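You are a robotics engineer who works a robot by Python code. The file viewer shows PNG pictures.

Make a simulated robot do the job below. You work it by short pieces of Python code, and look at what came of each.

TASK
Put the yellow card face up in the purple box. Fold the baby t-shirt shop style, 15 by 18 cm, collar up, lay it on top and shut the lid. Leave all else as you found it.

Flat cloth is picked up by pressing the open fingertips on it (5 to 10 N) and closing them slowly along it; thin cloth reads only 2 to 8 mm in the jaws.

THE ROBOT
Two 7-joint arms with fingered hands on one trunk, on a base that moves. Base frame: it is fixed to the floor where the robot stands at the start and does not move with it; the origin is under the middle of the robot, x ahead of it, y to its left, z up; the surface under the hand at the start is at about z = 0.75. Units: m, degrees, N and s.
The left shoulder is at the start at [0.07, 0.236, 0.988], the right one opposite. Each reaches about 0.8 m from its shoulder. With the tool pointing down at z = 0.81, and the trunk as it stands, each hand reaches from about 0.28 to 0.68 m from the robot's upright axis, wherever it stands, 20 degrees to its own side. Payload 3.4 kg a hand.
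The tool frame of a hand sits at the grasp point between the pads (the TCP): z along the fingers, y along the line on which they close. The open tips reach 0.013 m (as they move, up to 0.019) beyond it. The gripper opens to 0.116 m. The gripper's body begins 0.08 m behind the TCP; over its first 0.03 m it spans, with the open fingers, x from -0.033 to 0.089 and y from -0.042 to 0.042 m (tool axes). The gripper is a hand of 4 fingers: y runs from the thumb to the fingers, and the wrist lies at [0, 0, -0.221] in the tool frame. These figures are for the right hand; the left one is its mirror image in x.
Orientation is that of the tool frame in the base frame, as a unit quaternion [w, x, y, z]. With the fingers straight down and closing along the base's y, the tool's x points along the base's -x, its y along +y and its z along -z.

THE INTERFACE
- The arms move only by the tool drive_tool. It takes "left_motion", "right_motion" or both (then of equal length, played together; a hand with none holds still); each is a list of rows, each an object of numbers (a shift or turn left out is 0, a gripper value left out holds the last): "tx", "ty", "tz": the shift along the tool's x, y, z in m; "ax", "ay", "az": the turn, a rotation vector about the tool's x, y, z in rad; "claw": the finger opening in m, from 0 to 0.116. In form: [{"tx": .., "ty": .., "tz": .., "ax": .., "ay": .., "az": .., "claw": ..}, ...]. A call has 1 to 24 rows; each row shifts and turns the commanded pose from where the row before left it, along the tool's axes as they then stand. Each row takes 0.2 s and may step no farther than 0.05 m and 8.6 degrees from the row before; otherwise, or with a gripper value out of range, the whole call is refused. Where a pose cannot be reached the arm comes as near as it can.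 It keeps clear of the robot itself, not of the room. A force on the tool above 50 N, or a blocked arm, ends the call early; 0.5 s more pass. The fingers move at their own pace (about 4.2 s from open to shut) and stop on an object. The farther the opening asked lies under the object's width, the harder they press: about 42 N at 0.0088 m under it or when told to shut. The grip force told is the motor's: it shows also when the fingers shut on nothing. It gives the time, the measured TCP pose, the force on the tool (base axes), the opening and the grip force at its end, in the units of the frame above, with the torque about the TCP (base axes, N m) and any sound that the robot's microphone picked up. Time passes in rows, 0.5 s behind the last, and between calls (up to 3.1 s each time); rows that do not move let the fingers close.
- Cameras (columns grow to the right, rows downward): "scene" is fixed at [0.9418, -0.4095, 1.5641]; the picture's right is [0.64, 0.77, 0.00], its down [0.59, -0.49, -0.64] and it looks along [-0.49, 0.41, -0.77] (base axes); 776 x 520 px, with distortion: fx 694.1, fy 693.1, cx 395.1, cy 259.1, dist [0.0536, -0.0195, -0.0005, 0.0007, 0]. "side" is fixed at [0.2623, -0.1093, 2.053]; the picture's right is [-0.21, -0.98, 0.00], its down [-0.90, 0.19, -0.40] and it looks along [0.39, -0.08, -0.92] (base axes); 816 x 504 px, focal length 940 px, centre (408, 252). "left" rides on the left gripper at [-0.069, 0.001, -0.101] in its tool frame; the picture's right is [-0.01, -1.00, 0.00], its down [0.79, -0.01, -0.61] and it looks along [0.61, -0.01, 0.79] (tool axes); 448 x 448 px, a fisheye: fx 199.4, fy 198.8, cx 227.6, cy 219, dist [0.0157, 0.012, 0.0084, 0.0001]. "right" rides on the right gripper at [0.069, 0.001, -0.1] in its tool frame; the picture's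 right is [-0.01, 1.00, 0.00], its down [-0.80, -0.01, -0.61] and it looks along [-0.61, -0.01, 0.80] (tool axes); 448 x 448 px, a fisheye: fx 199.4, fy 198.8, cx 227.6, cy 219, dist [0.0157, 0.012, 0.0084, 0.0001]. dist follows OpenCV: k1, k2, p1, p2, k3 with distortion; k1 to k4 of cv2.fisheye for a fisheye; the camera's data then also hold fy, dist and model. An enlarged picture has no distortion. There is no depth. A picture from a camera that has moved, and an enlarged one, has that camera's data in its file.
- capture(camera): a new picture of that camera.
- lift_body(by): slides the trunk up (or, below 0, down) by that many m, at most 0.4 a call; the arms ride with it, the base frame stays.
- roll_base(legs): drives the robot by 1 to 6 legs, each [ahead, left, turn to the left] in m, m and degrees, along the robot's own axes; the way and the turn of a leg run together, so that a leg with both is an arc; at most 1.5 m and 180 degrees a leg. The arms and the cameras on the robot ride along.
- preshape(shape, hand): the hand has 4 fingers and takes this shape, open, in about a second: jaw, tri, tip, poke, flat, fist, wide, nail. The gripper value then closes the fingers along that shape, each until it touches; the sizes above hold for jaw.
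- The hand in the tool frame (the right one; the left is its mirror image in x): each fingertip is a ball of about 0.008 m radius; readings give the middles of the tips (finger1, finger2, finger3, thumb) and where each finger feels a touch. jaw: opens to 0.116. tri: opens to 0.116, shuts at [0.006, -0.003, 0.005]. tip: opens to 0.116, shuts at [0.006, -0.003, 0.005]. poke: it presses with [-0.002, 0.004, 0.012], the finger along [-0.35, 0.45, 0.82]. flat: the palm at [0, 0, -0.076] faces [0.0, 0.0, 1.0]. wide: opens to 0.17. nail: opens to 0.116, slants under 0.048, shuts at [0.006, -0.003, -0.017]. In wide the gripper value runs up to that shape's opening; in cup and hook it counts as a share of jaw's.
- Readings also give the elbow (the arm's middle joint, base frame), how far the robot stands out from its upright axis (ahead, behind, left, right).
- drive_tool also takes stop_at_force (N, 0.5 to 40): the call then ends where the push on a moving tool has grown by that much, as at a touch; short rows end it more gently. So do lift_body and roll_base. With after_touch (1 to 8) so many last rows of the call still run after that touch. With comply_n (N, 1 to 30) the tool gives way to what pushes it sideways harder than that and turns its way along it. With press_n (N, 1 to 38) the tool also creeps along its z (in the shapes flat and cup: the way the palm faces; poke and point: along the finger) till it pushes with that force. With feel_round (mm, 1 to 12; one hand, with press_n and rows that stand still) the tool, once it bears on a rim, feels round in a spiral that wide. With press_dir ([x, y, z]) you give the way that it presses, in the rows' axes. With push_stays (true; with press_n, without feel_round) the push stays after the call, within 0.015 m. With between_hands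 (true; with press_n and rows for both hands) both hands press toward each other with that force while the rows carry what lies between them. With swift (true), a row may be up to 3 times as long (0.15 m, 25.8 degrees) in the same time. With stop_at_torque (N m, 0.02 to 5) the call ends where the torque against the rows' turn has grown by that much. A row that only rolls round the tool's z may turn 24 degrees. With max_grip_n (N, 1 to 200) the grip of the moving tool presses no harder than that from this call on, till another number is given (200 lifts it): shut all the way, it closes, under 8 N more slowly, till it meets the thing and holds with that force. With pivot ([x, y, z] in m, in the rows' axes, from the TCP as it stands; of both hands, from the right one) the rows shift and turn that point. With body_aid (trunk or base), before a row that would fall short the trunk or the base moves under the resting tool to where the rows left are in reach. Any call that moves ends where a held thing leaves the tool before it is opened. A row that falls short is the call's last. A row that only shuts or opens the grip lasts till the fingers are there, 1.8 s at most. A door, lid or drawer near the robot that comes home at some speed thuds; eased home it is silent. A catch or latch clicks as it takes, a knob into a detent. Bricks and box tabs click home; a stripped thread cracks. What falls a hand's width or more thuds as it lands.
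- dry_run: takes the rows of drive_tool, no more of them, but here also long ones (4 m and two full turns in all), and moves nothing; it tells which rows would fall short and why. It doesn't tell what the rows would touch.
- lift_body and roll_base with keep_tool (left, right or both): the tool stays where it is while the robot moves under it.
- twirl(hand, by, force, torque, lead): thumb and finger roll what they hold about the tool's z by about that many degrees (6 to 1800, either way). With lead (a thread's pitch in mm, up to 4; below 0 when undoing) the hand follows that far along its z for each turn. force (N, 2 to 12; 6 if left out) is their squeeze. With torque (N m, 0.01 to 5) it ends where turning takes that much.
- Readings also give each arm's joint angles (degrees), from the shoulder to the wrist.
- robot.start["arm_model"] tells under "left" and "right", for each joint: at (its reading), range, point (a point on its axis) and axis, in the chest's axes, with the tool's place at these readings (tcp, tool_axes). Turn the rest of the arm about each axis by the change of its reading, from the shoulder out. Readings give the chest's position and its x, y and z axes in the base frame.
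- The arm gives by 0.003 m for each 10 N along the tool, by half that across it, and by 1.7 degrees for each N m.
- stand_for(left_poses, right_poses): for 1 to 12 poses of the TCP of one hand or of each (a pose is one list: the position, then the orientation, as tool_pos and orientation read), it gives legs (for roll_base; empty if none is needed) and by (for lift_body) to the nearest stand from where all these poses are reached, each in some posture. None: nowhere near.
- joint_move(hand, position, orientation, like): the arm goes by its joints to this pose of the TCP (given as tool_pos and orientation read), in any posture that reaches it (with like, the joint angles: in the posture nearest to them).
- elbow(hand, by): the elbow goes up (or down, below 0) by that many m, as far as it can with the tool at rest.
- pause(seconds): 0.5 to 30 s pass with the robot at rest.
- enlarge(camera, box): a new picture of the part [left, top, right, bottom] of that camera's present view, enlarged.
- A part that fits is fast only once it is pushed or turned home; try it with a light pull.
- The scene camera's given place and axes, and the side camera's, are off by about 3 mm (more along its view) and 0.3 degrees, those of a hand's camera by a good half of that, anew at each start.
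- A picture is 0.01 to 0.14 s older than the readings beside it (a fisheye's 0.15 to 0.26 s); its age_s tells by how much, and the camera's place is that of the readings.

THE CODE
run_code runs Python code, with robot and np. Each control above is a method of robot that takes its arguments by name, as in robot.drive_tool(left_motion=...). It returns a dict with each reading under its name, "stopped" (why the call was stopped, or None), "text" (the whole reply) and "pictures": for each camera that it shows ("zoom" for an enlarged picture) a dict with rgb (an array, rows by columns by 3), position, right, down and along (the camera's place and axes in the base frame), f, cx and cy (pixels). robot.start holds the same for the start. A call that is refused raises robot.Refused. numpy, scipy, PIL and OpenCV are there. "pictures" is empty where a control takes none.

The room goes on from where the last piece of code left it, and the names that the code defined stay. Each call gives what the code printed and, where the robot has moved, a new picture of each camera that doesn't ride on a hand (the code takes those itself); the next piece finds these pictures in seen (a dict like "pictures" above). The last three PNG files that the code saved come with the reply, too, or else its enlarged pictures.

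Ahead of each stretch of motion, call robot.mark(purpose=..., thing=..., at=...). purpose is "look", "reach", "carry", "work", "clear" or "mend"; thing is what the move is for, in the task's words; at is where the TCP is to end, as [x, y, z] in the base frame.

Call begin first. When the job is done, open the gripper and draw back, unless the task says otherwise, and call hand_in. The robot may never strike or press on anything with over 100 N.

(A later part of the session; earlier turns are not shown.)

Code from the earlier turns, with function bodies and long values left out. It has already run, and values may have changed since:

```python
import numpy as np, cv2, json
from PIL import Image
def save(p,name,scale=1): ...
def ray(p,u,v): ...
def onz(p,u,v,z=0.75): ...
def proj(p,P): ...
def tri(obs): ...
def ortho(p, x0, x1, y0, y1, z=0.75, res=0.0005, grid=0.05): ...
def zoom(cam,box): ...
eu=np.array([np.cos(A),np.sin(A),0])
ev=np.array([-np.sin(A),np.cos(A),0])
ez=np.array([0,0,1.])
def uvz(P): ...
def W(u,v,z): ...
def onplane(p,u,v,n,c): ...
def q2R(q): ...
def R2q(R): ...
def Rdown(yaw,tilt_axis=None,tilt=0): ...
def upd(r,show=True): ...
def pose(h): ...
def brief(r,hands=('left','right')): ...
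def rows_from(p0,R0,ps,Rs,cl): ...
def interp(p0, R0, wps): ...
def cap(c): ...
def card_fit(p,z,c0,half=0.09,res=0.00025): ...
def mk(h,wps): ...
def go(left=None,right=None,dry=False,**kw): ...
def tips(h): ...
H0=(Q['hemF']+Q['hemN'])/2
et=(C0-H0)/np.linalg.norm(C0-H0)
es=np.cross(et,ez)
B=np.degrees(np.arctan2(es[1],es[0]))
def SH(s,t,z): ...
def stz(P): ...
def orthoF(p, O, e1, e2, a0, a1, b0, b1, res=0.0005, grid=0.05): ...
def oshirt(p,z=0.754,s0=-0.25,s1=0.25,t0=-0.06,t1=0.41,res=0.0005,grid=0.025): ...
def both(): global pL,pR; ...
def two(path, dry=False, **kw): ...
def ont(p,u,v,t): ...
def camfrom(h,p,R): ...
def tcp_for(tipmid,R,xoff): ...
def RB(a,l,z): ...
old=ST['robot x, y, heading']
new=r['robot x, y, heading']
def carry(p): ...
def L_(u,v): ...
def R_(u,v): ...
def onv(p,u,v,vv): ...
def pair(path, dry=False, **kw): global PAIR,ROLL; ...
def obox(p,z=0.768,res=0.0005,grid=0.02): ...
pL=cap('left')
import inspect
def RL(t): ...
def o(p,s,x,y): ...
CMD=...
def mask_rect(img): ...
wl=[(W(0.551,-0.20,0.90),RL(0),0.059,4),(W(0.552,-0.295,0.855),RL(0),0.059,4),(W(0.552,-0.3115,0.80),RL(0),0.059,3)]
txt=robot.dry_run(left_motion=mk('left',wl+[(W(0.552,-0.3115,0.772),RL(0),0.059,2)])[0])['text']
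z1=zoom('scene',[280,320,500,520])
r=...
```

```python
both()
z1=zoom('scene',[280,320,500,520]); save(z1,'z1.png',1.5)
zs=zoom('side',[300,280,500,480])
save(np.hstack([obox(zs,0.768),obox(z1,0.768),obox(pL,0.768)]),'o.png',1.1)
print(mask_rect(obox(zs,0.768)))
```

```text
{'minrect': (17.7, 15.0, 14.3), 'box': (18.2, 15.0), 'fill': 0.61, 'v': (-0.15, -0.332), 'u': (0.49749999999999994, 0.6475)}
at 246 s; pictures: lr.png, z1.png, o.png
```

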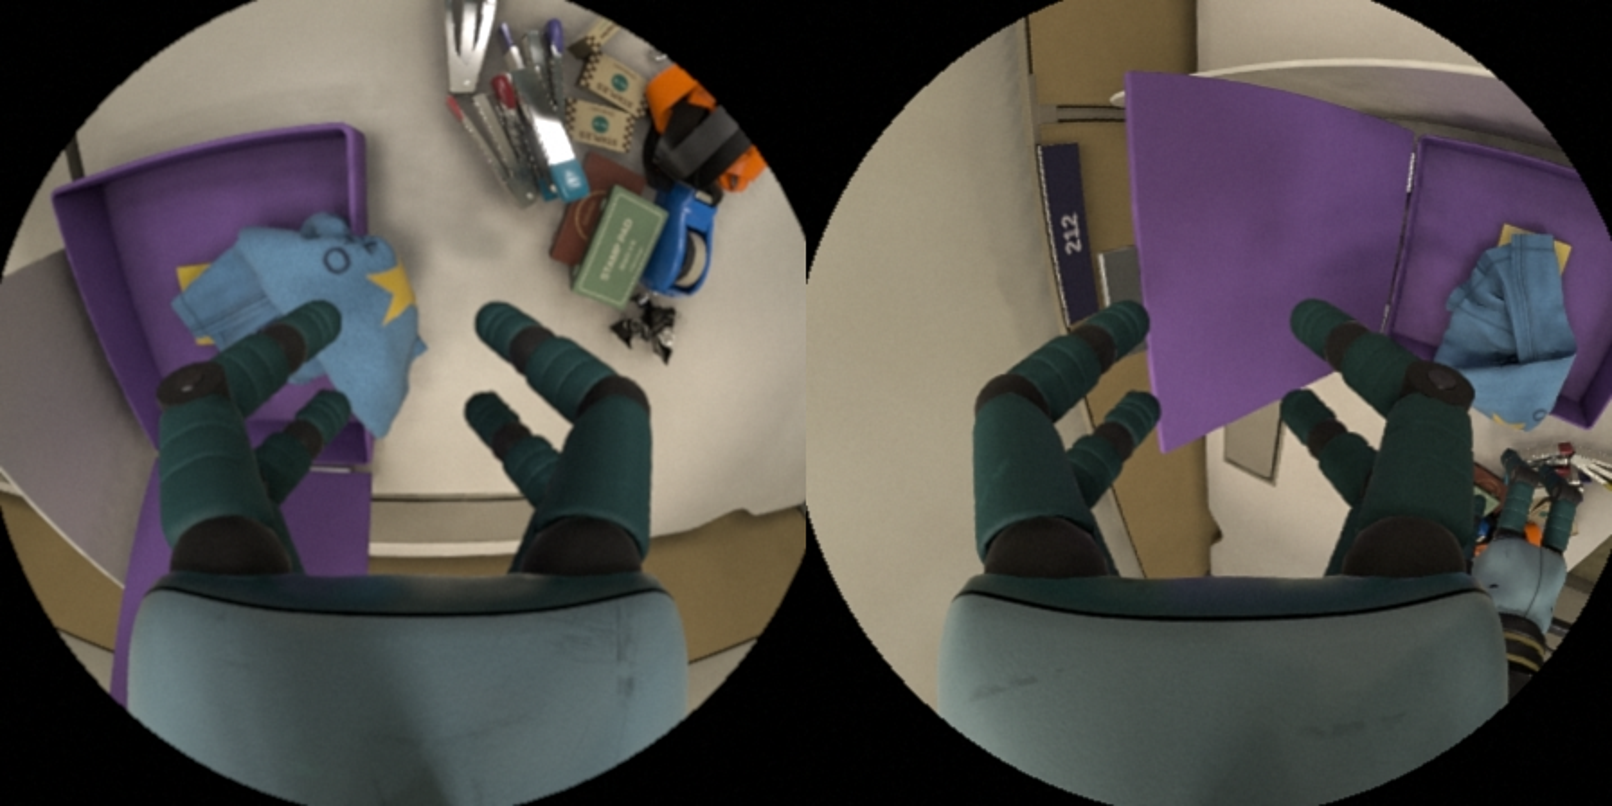

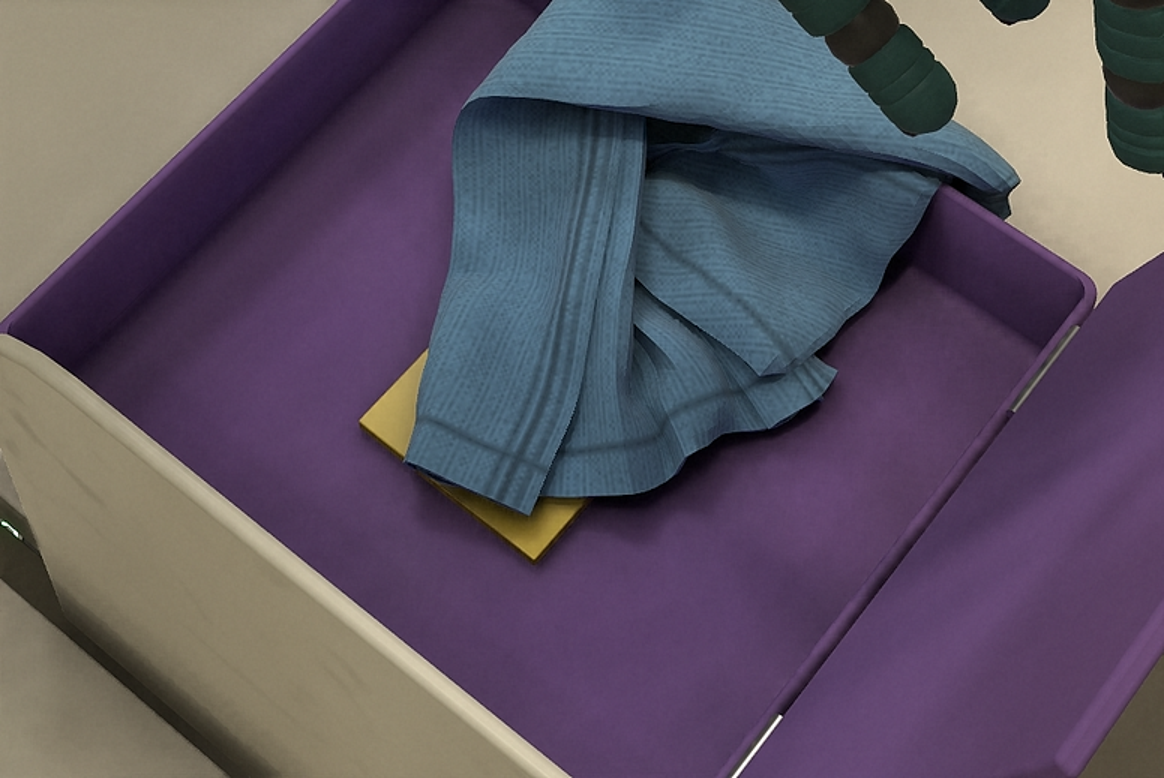

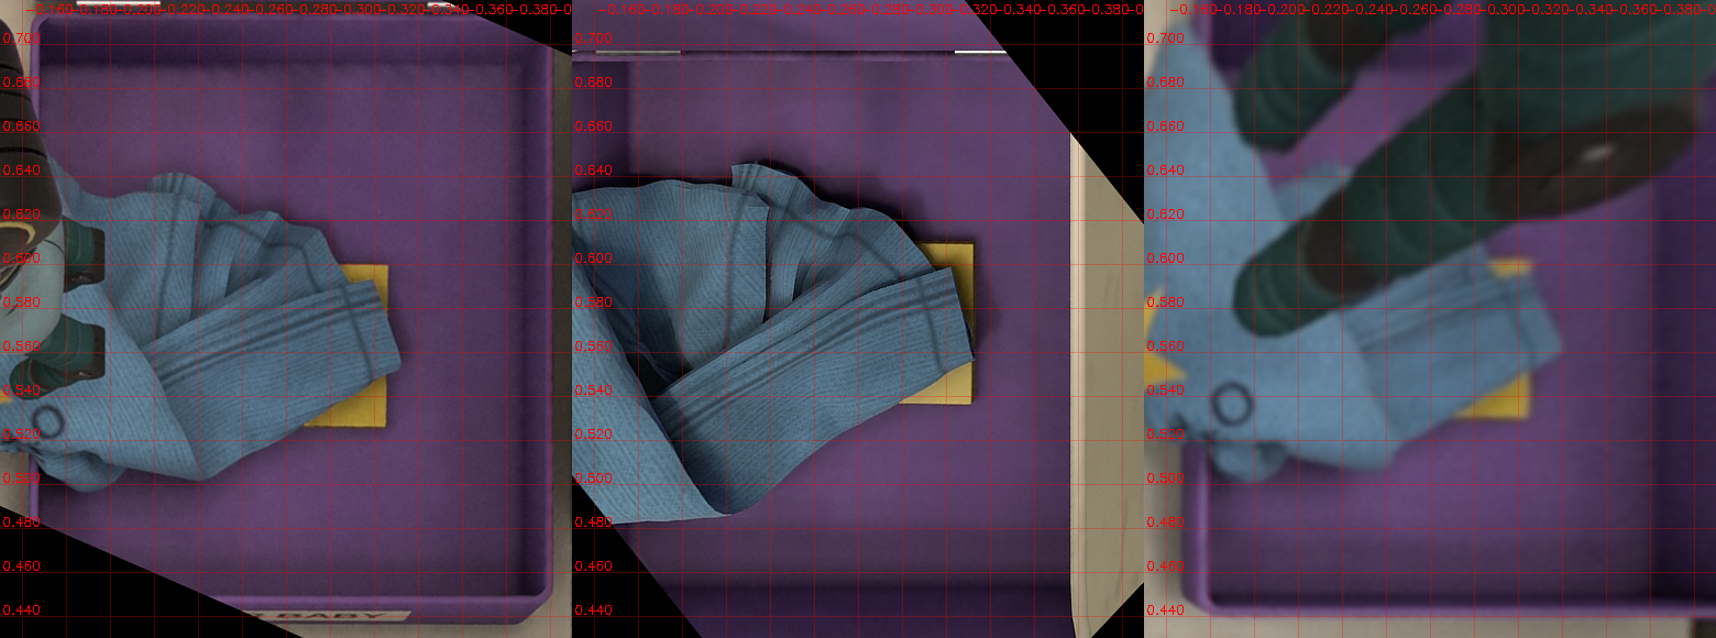

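```python
import types
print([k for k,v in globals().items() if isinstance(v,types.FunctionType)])
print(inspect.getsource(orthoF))
S=robot.start['pictures']; print(S.keys())
save(S['side'],'s0.png',1.5); save(S['scene'],'s1.png',1.5)
import os; print(sorted(os.listdir('.')))
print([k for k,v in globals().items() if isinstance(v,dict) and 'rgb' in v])
```

```text
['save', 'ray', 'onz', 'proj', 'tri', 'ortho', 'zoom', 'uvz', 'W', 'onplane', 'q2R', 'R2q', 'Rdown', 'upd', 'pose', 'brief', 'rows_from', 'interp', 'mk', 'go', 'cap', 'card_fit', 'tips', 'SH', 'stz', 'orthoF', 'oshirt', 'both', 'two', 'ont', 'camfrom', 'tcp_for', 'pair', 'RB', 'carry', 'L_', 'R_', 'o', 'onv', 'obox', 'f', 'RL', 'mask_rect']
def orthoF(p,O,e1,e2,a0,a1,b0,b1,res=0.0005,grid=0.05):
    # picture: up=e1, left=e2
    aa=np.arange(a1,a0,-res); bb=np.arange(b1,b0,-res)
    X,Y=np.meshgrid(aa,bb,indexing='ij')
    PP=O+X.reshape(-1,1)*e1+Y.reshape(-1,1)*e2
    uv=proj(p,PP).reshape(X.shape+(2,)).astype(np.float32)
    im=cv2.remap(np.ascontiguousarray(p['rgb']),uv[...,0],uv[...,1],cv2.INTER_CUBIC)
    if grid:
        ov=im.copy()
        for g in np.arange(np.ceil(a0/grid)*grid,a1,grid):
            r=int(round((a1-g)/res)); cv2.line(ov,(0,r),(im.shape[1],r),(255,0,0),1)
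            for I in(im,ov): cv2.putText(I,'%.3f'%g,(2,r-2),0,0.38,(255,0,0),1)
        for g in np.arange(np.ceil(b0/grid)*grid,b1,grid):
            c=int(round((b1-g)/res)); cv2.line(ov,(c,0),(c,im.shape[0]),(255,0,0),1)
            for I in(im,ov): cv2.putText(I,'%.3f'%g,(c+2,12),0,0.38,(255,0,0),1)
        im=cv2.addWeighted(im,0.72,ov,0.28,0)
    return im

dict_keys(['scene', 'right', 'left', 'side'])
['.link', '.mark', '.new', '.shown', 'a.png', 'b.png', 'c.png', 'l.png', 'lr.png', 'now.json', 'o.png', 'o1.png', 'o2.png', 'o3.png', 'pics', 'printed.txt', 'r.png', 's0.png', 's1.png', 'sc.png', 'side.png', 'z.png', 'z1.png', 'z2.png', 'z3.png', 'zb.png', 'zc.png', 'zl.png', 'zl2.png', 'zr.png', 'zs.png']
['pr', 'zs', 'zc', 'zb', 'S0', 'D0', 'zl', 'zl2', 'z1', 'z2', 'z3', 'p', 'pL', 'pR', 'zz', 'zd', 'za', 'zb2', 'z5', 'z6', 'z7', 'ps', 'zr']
at 246 s; pictures: s0.png, s1.png
```

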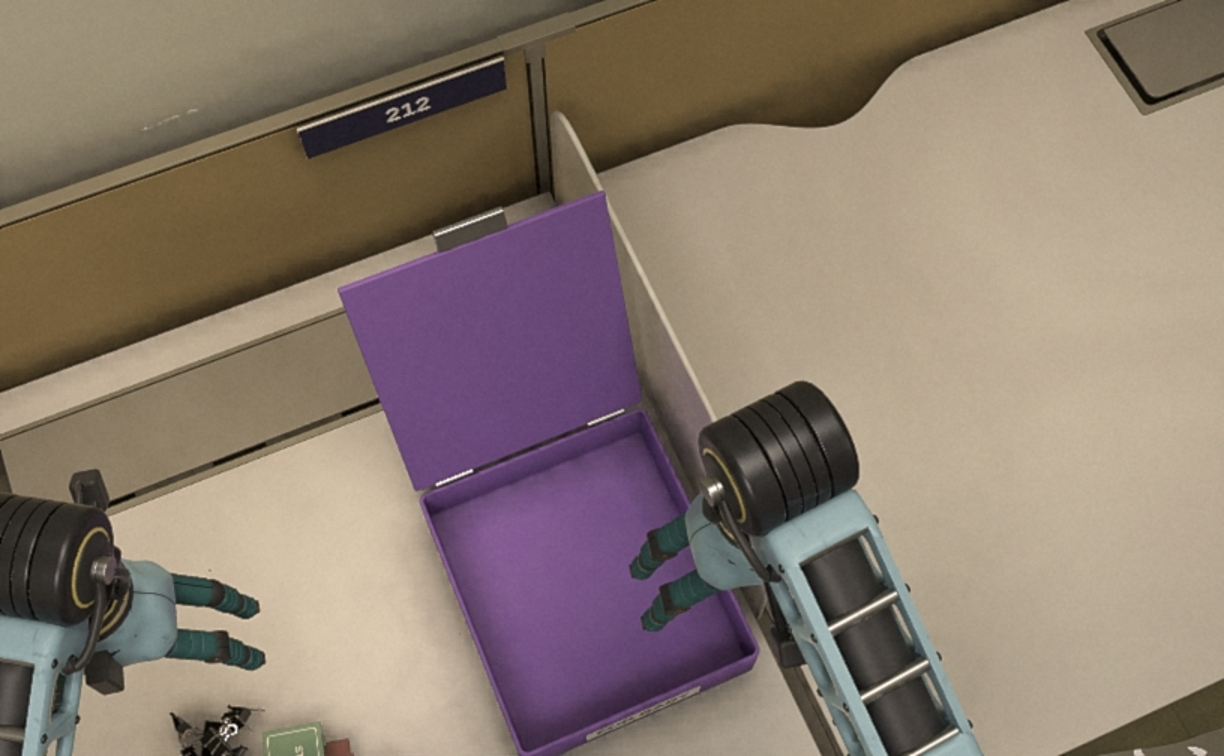

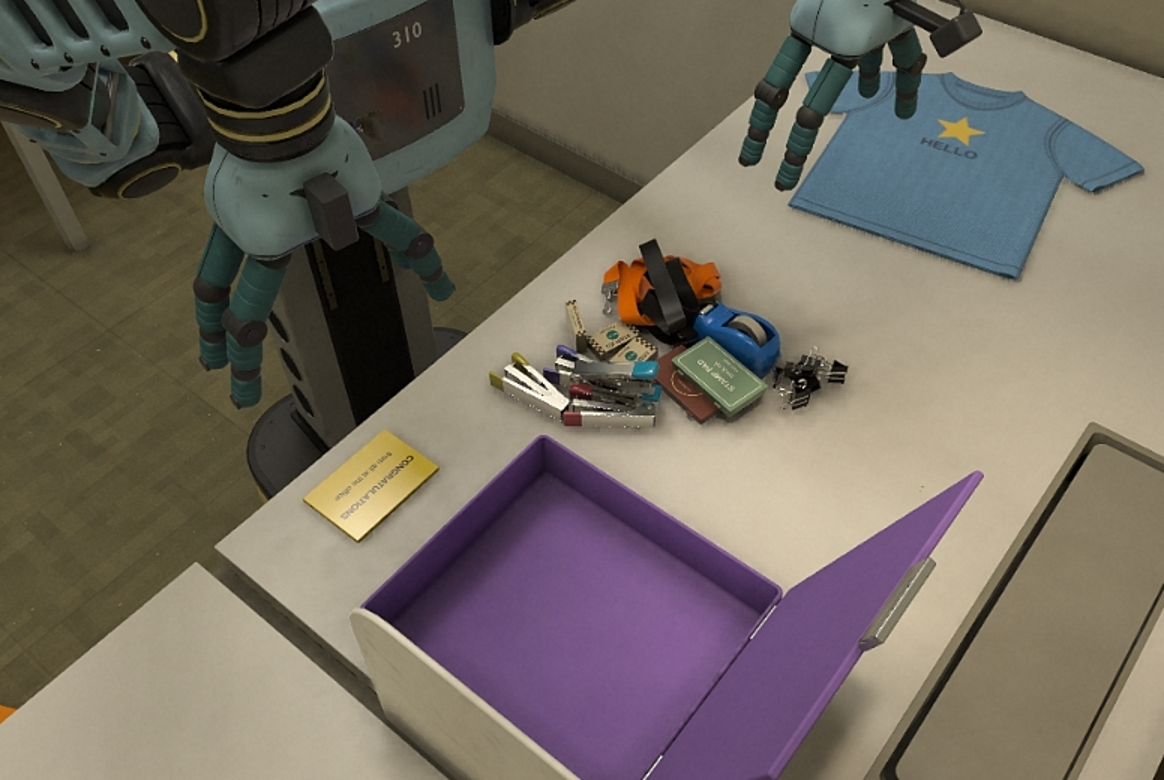

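```python
im=orthoF(S['scene'],ez*0.752,eu,ev,0.2,1.1,-0.45,1.0,res=0.001,grid=0.1); save(im,'o.png',1.1)
print(len(os.listdir('pics')), sorted(os.listdir('pics'))[:10])
print(robot.start['arm_model']['left'])
```

```text
778 ['000_left.json', '000_left.png', '000_right.json', '000_right.png', '000_scene.json', '000_scene.png', '000_side.json', '000_side.png', '001_scene.json', '001_scene.png']
{'at': [130.5, 3.99, -120.15, 26.63, -48.75, 115.1, -68.88], 'range': [[-66.0, 170.0], [-23.0, 147.0], [-147.0, 147.0], [2.0, 144.0], [-164.0, 164.0], [-115.0, 115.0], [-172.0, 172.0]], 'point': [[0.0669, 0.1696, 0.0002], [0.0669, 0.2365, 0.0002], [0.129, 0.2422, 0.0536], [0.2845, 0.2309, 0.1682], [0.3666, 0.2224, 0.2269], [0.5407, 0.1554, 0.3153], [0.5409, 0.1554, 0.2603]], 'axis': [[0.0, -1.0, 0.0004], [-0.6518, 0.0003, 0.7584], [-0.7566, -0.0698, -0.6502], [0.5371, 0.5008, -0.6788], [-0.8435, 0.3243, -0.4282], [0.3585, 0.9335, 0.0009], [-0.0045, 0.0007, 1.0]], 'slides': [False, False, False, False, False, False, False], 'tcp': [0.5417, 0.1553, 0.0939], 'tool_axes': [[-1.0, -0.002, -0.0045], [-0.002, 1.0, -0.0007], [0.0045, -0.0007, -1.0]]}
at 246 s; pictures: o.png
```

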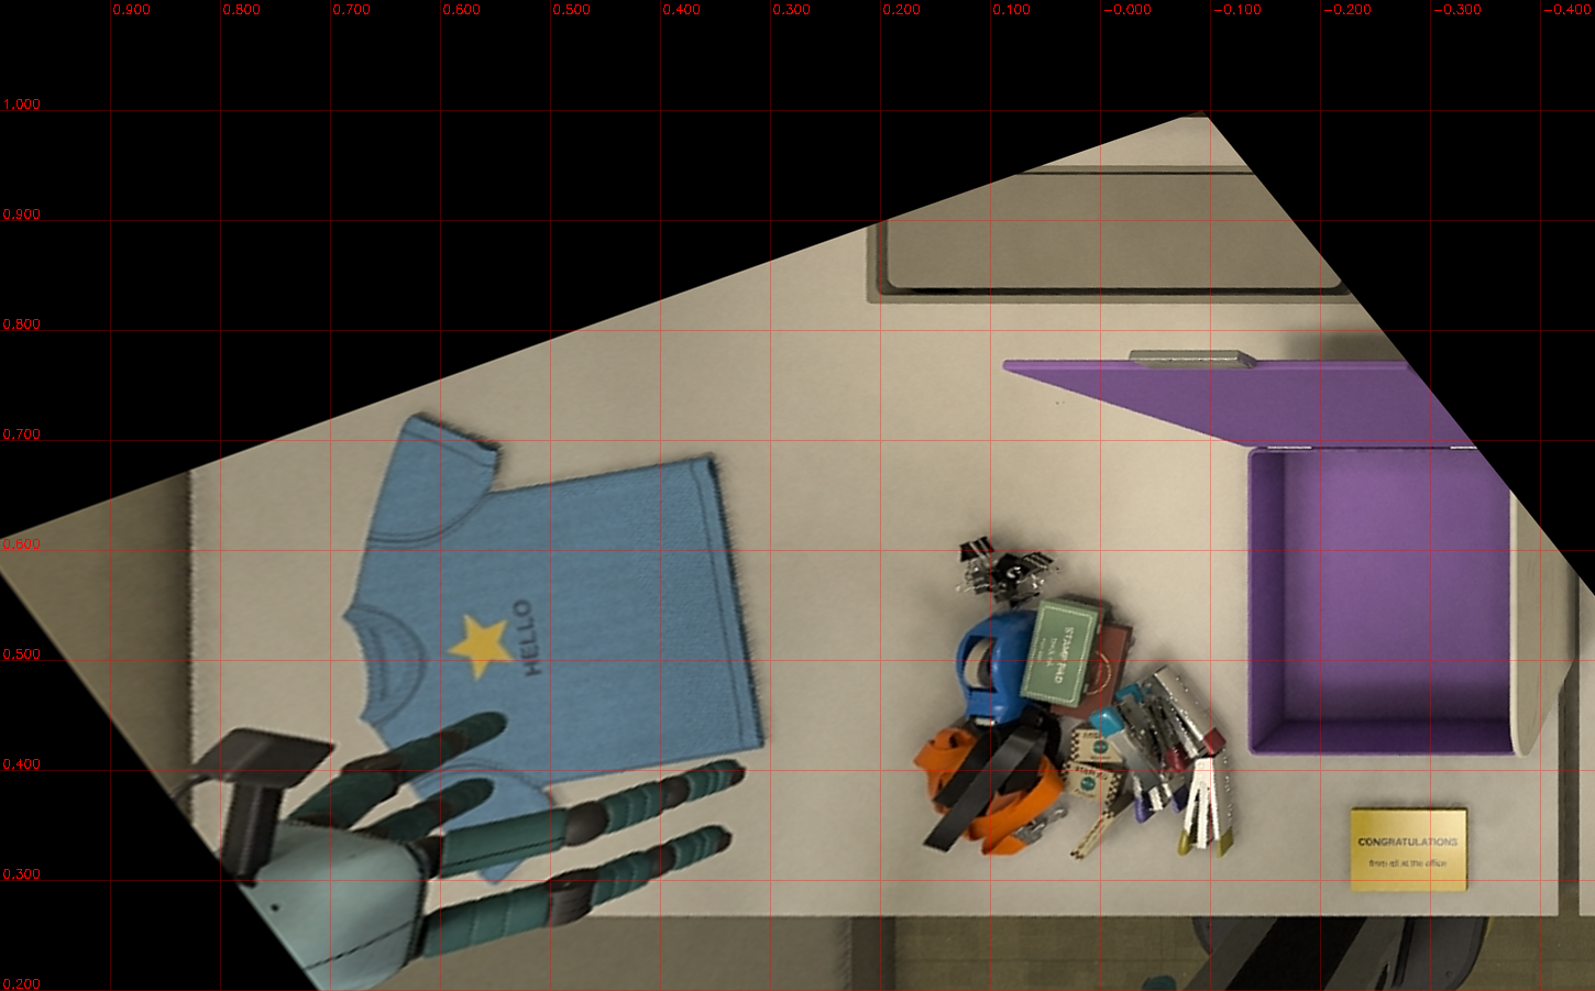

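```python
fs=sorted(f for f in os.listdir('pics') if f.endswith('scene.png'))
print(len(fs),fs[::6])
from PIL import ImageDraw
def sheet(fl,box,name,cols=6,w=280):
    h=int(w*(box[3]-box[1])/(box[2]-box[0])); rows=(len(fl)+cols-1)//cols
    S_=Image.new('RGB',(cols*w,rows*h))
    for i,f in enumerate(fl):
        im=Image.open('pics/'+f).convert('RGB').crop(box).resize((w,h),Image.BICUBIC); ImageDraw.Draw(im).text((3,3),f[:3],fill=(255,0,0)); S_.paste(im,((i%cols)*w,(i//cols)*h))
    S_.save(name)
sheet(fs[14:50],(400,0,776,260),'a.png')
print(uvz(H0),es,et,B)
```

```text
75 ['000_scene.png', '024_scene.png', '047_scene.png', '068_scene.png', '097_scene.png', '133_scene.png', '165_scene.png', '205_scene.png', '236_scene.png', '274_scene.png', '313_scene.png', '349_scene.png', '388_scene.png']
[0.5542 0.3279 0.    ] [ 0.9333  0.3592 -0.    ] [-0.3592  0.9333  0.    ] 21.049737504774356
at 246 s; pictures: a.png
```

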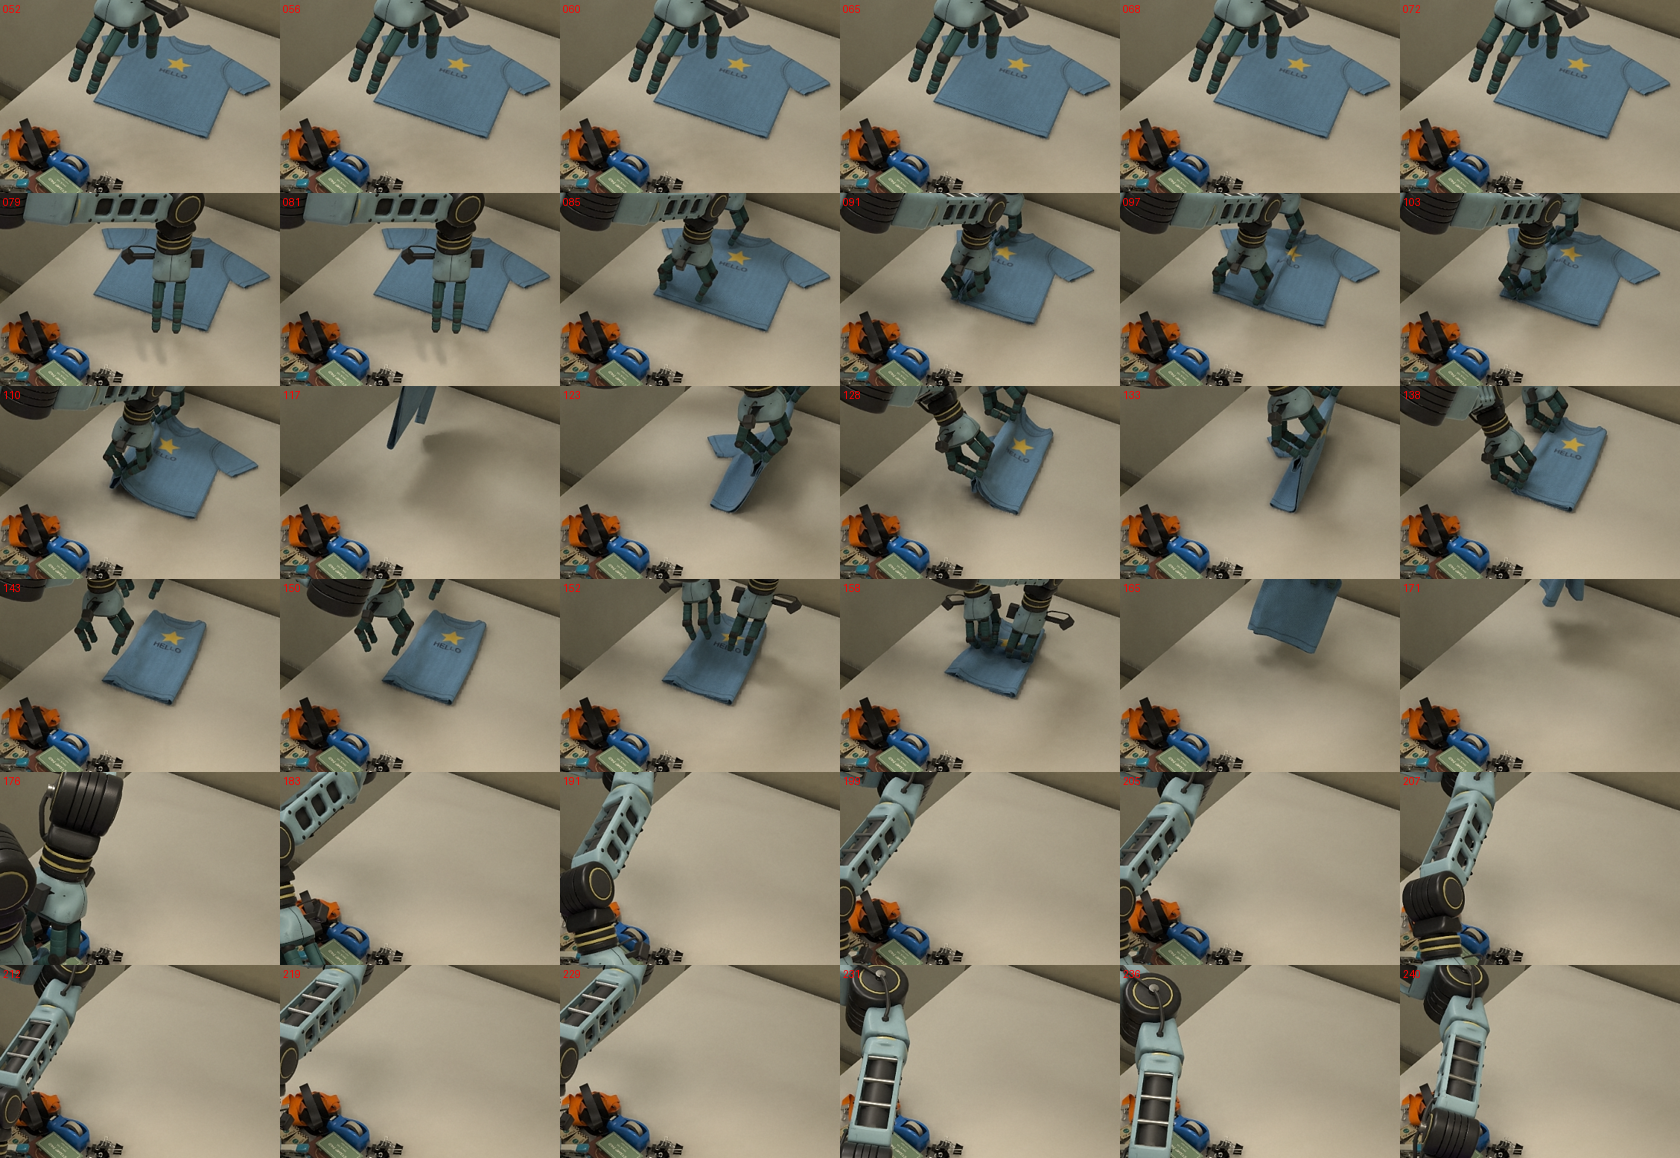

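```python
zl=zoom('left',[80,100,260,280]); save(zl,'zl.png',2)
zr=zoom('right',[320,110,448,260]); save(zr,'zr.png',2)
z1=zoom('scene',[320,270,540,480]); save(z1,'z1.png',1.5)
```

```text
at 246 s; pictures: zl.png, zr.png, z1.png
```

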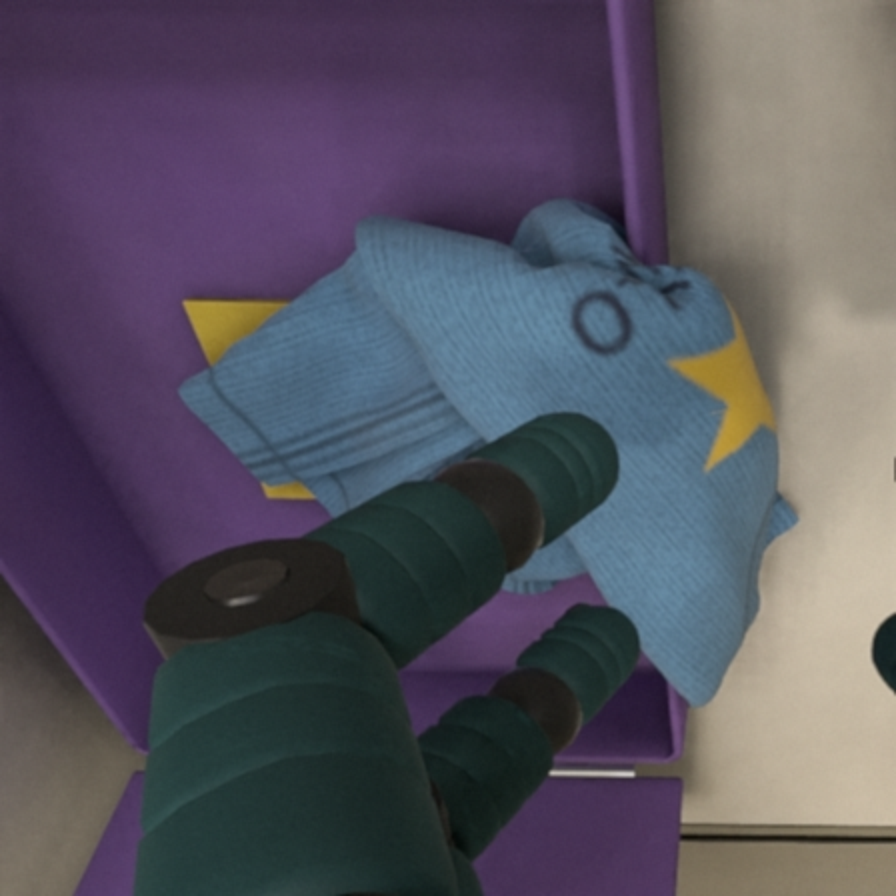

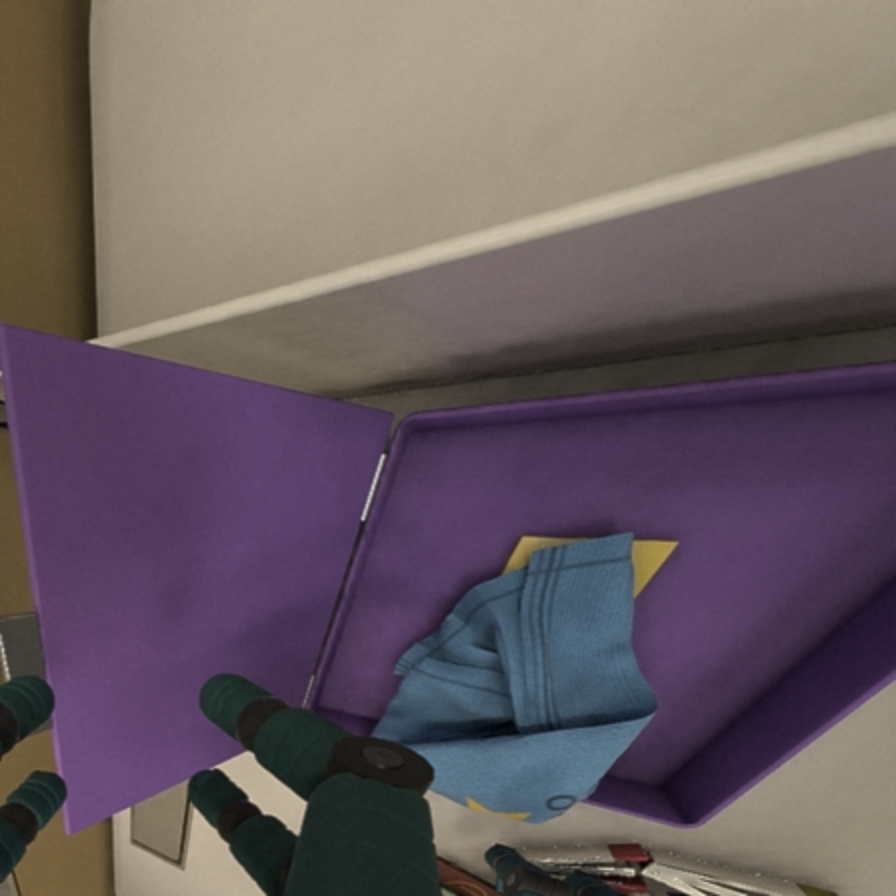

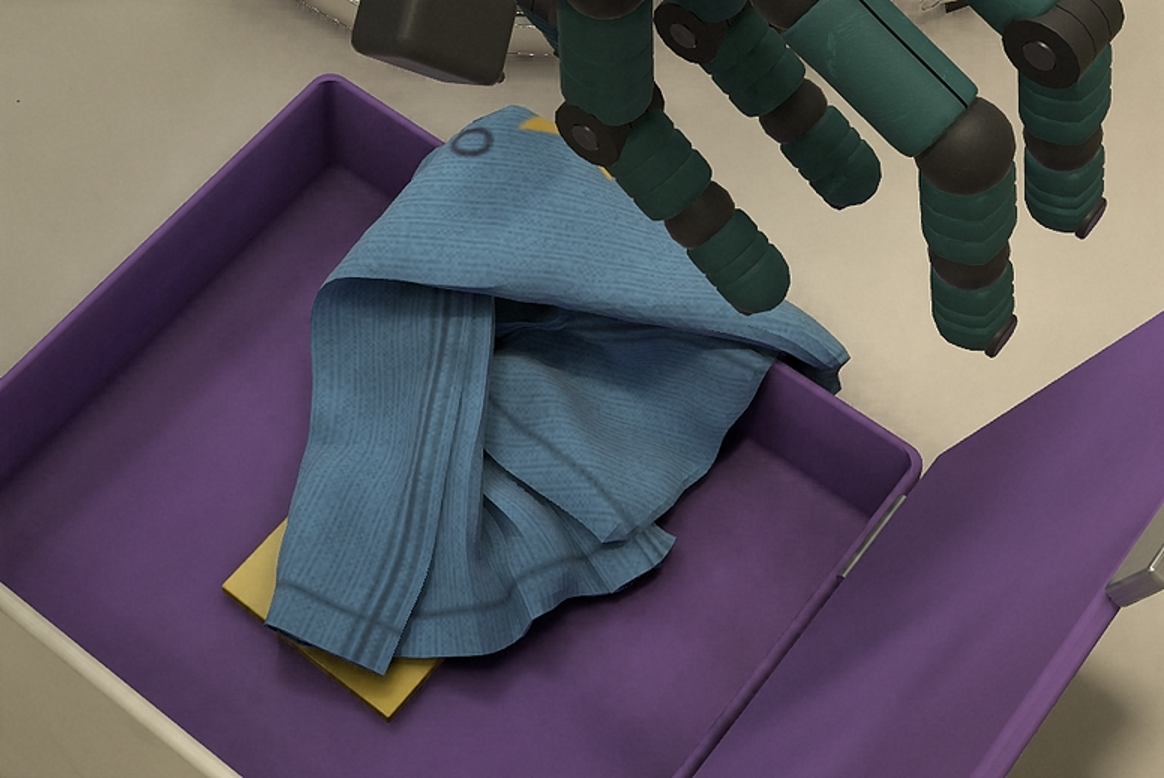

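```python
zs=zoom('side',[270,320,450,490]); save(zs,'zs.png',1.5)
pts={'sh corner':[o(zl,2,703,703),o(z1,1.5,849,360)],
'bend':[o(zl,2,360,222),o(z1,1.5,328,284),o(zr,2,657,713)],
'hem fold':[o(zl,2,180,390),o(z1,1.5,266,625),o(zr,2,633,533)],
'hem seam':[o(zl,2,268,484),o(z1,1.5,388,673),o(zr,2,530,551)],
'O':[o(zl,2,602,322),o(z1,1.5,472,142),o(zr,2,561,802)],
'lower bit?':[o(zl,2,758,610),o(z1,1.5,841,390)],
'lower bit2?':[o(zl,2,797,518),o(z1,1.5,841,390)],
'card1':[o(zl,2,183,300),o(z1,1.5,223,587),o(zr,2,679,542)],
'card2':[o(zl,2,266,497),o(z1,1.5,388,715),o(zr,2,522,536)],
'rim far left':[o(zl,2,683,755),o(z1,1.5,919,457)]}
for k,v in pts.items():
    X,e=tri(v); print(k,uvz(X),e)
```

```text
sh corner [ 0.6636 -0.1567  0.8161] [0.0014, 0.0014]
bend [ 0.502  -0.2389  0.8086] [0.0008, 0.0037, 0.003]
hem fold [ 0.5577 -0.334   0.7739] [0.001, 0.0018, 0.0026]
hem seam [ 0.5976 -0.3216  0.7681] [0.001, 0.0024, 0.0015]
O [ 0.5172 -0.1752  0.836 ] [0.0005, 0.0019, 0.0023]
lower bit? [ 0.6566 -0.1373  0.7649] [0.0003, 0.0003]
lower bit2? [ 0.643 -0.115  0.716] [0.0051, 0.0051]
card1 [ 0.5325 -0.329   0.761 ] [0.0005, 0.0021, 0.0026]
card2 [ 0.6056 -0.3299  0.7618] [0.0002, 0.0015, 0.0017]
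rim far left [ 0.7003 -0.1678  0.8087] [0.0003, 0.0003]
at 246 s; pictures: zs.png
```

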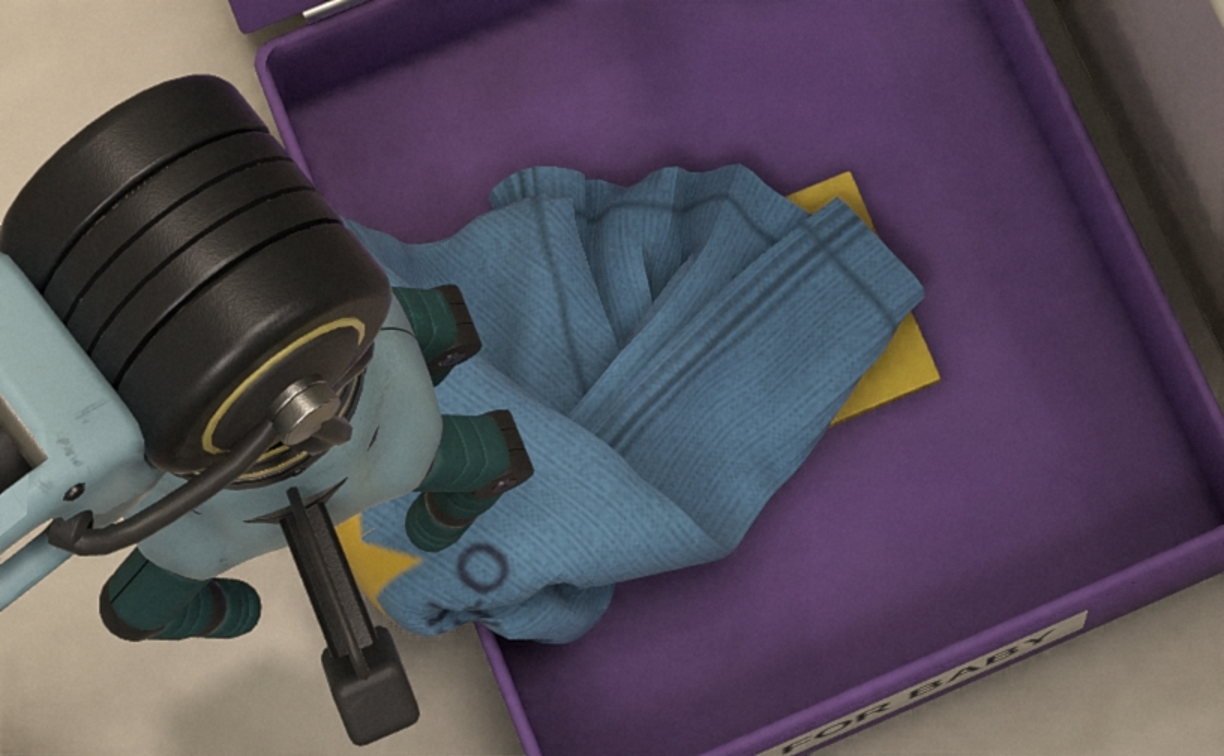

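```python
print(old,new)
CMD={}
robot.mark(purpose="mend",thing="baby t-shirt, ends of its right fold",at=W(0.62,-0.163,0.885).tolist())
wl=[(W(0.585,-0.135,0.92),Rdown(115),0.045,9),(W(0.62,-0.163,0.885),Rdown(38.5),0.045,9)]
wr=[(W(0.62,-0.31,1.0),Rdown(115,ev,-15),0.036,8),(W(0.567,-0.305,0.86),Rdown(129.5),0.036,10)]
txt=robot.dry_run(left_motion=mk('left',wl)[0],right_motion=mk('right',wr)[0])['text']; print(txt)
if txt.startswith('every'): r=go(left=wl,right=wr)
```

```text
[-0.055, 0.2765, 50.4] [0.1411, -0.1824, 11.6]
every row is in reach
left fingertips at the last pose, as now bent (base frame): [[0.637, -0.002, 0.881], [0.608, -0.026, 0.88], [0.645, -0.072, 0.881], [0.674, -0.047, 0.88]]
right fingertips at the last pose, as now bent (base frame): [[0.605, -0.221, 0.855], [0.582, -0.191, 0.855], [0.628, -0.152, 0.856], [0.653, -0.181, 0.855]]
t 250.5 stopped None | clock: 250.5
  left p [0.6405, -0.0362, 0.8851] uvz [ 0.6204 -0.1632  0.8851] F [-0.4, 0.3, -0.6] w 0.0446 g 0.0 q [86.0, 16.8, -90.7, 76.1, -93.4, 87.1, -3.3] elb [0.4386 0.0842 1.125 ]
  right p [0.6168, -0.1862, 0.8596] uvz [ 0.5673 -0.3054  0.8596] F [-0.1, 0.9, 0.4] w 0.0346 g 0.1 q [94.3, 32.1, -105.8, 98.3, -88.4, 75.8, 37.3] elb [ 0.4143 -0.5619  1.155 ]
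   left joints allow a turn about the tool's z of: [160.0, -170.0]
   right joints allow a turn about the tool's z of: [130.0, -200.0]
at 251 s; pictures: scene, side
```

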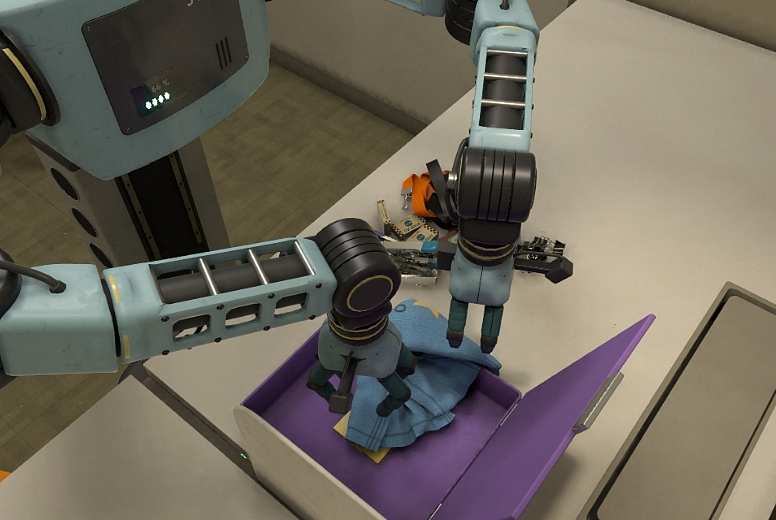

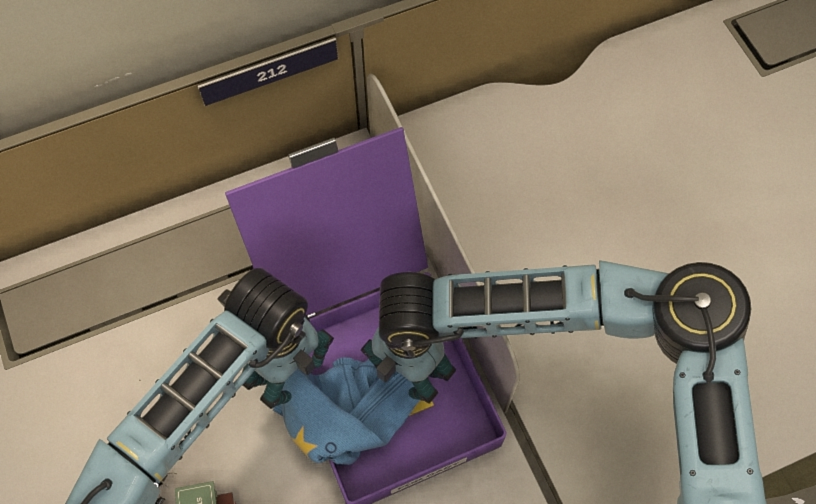

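```python
both()
zl=zoom('left',[130,60,330,280]); save(zl,'zl.png',2)
z1=zoom('scene',[320,270,540,480]); save(z1,'z1.png',1.5)
```

```text
at 251 s; pictures: lr.png, zl.png, z1.png
```

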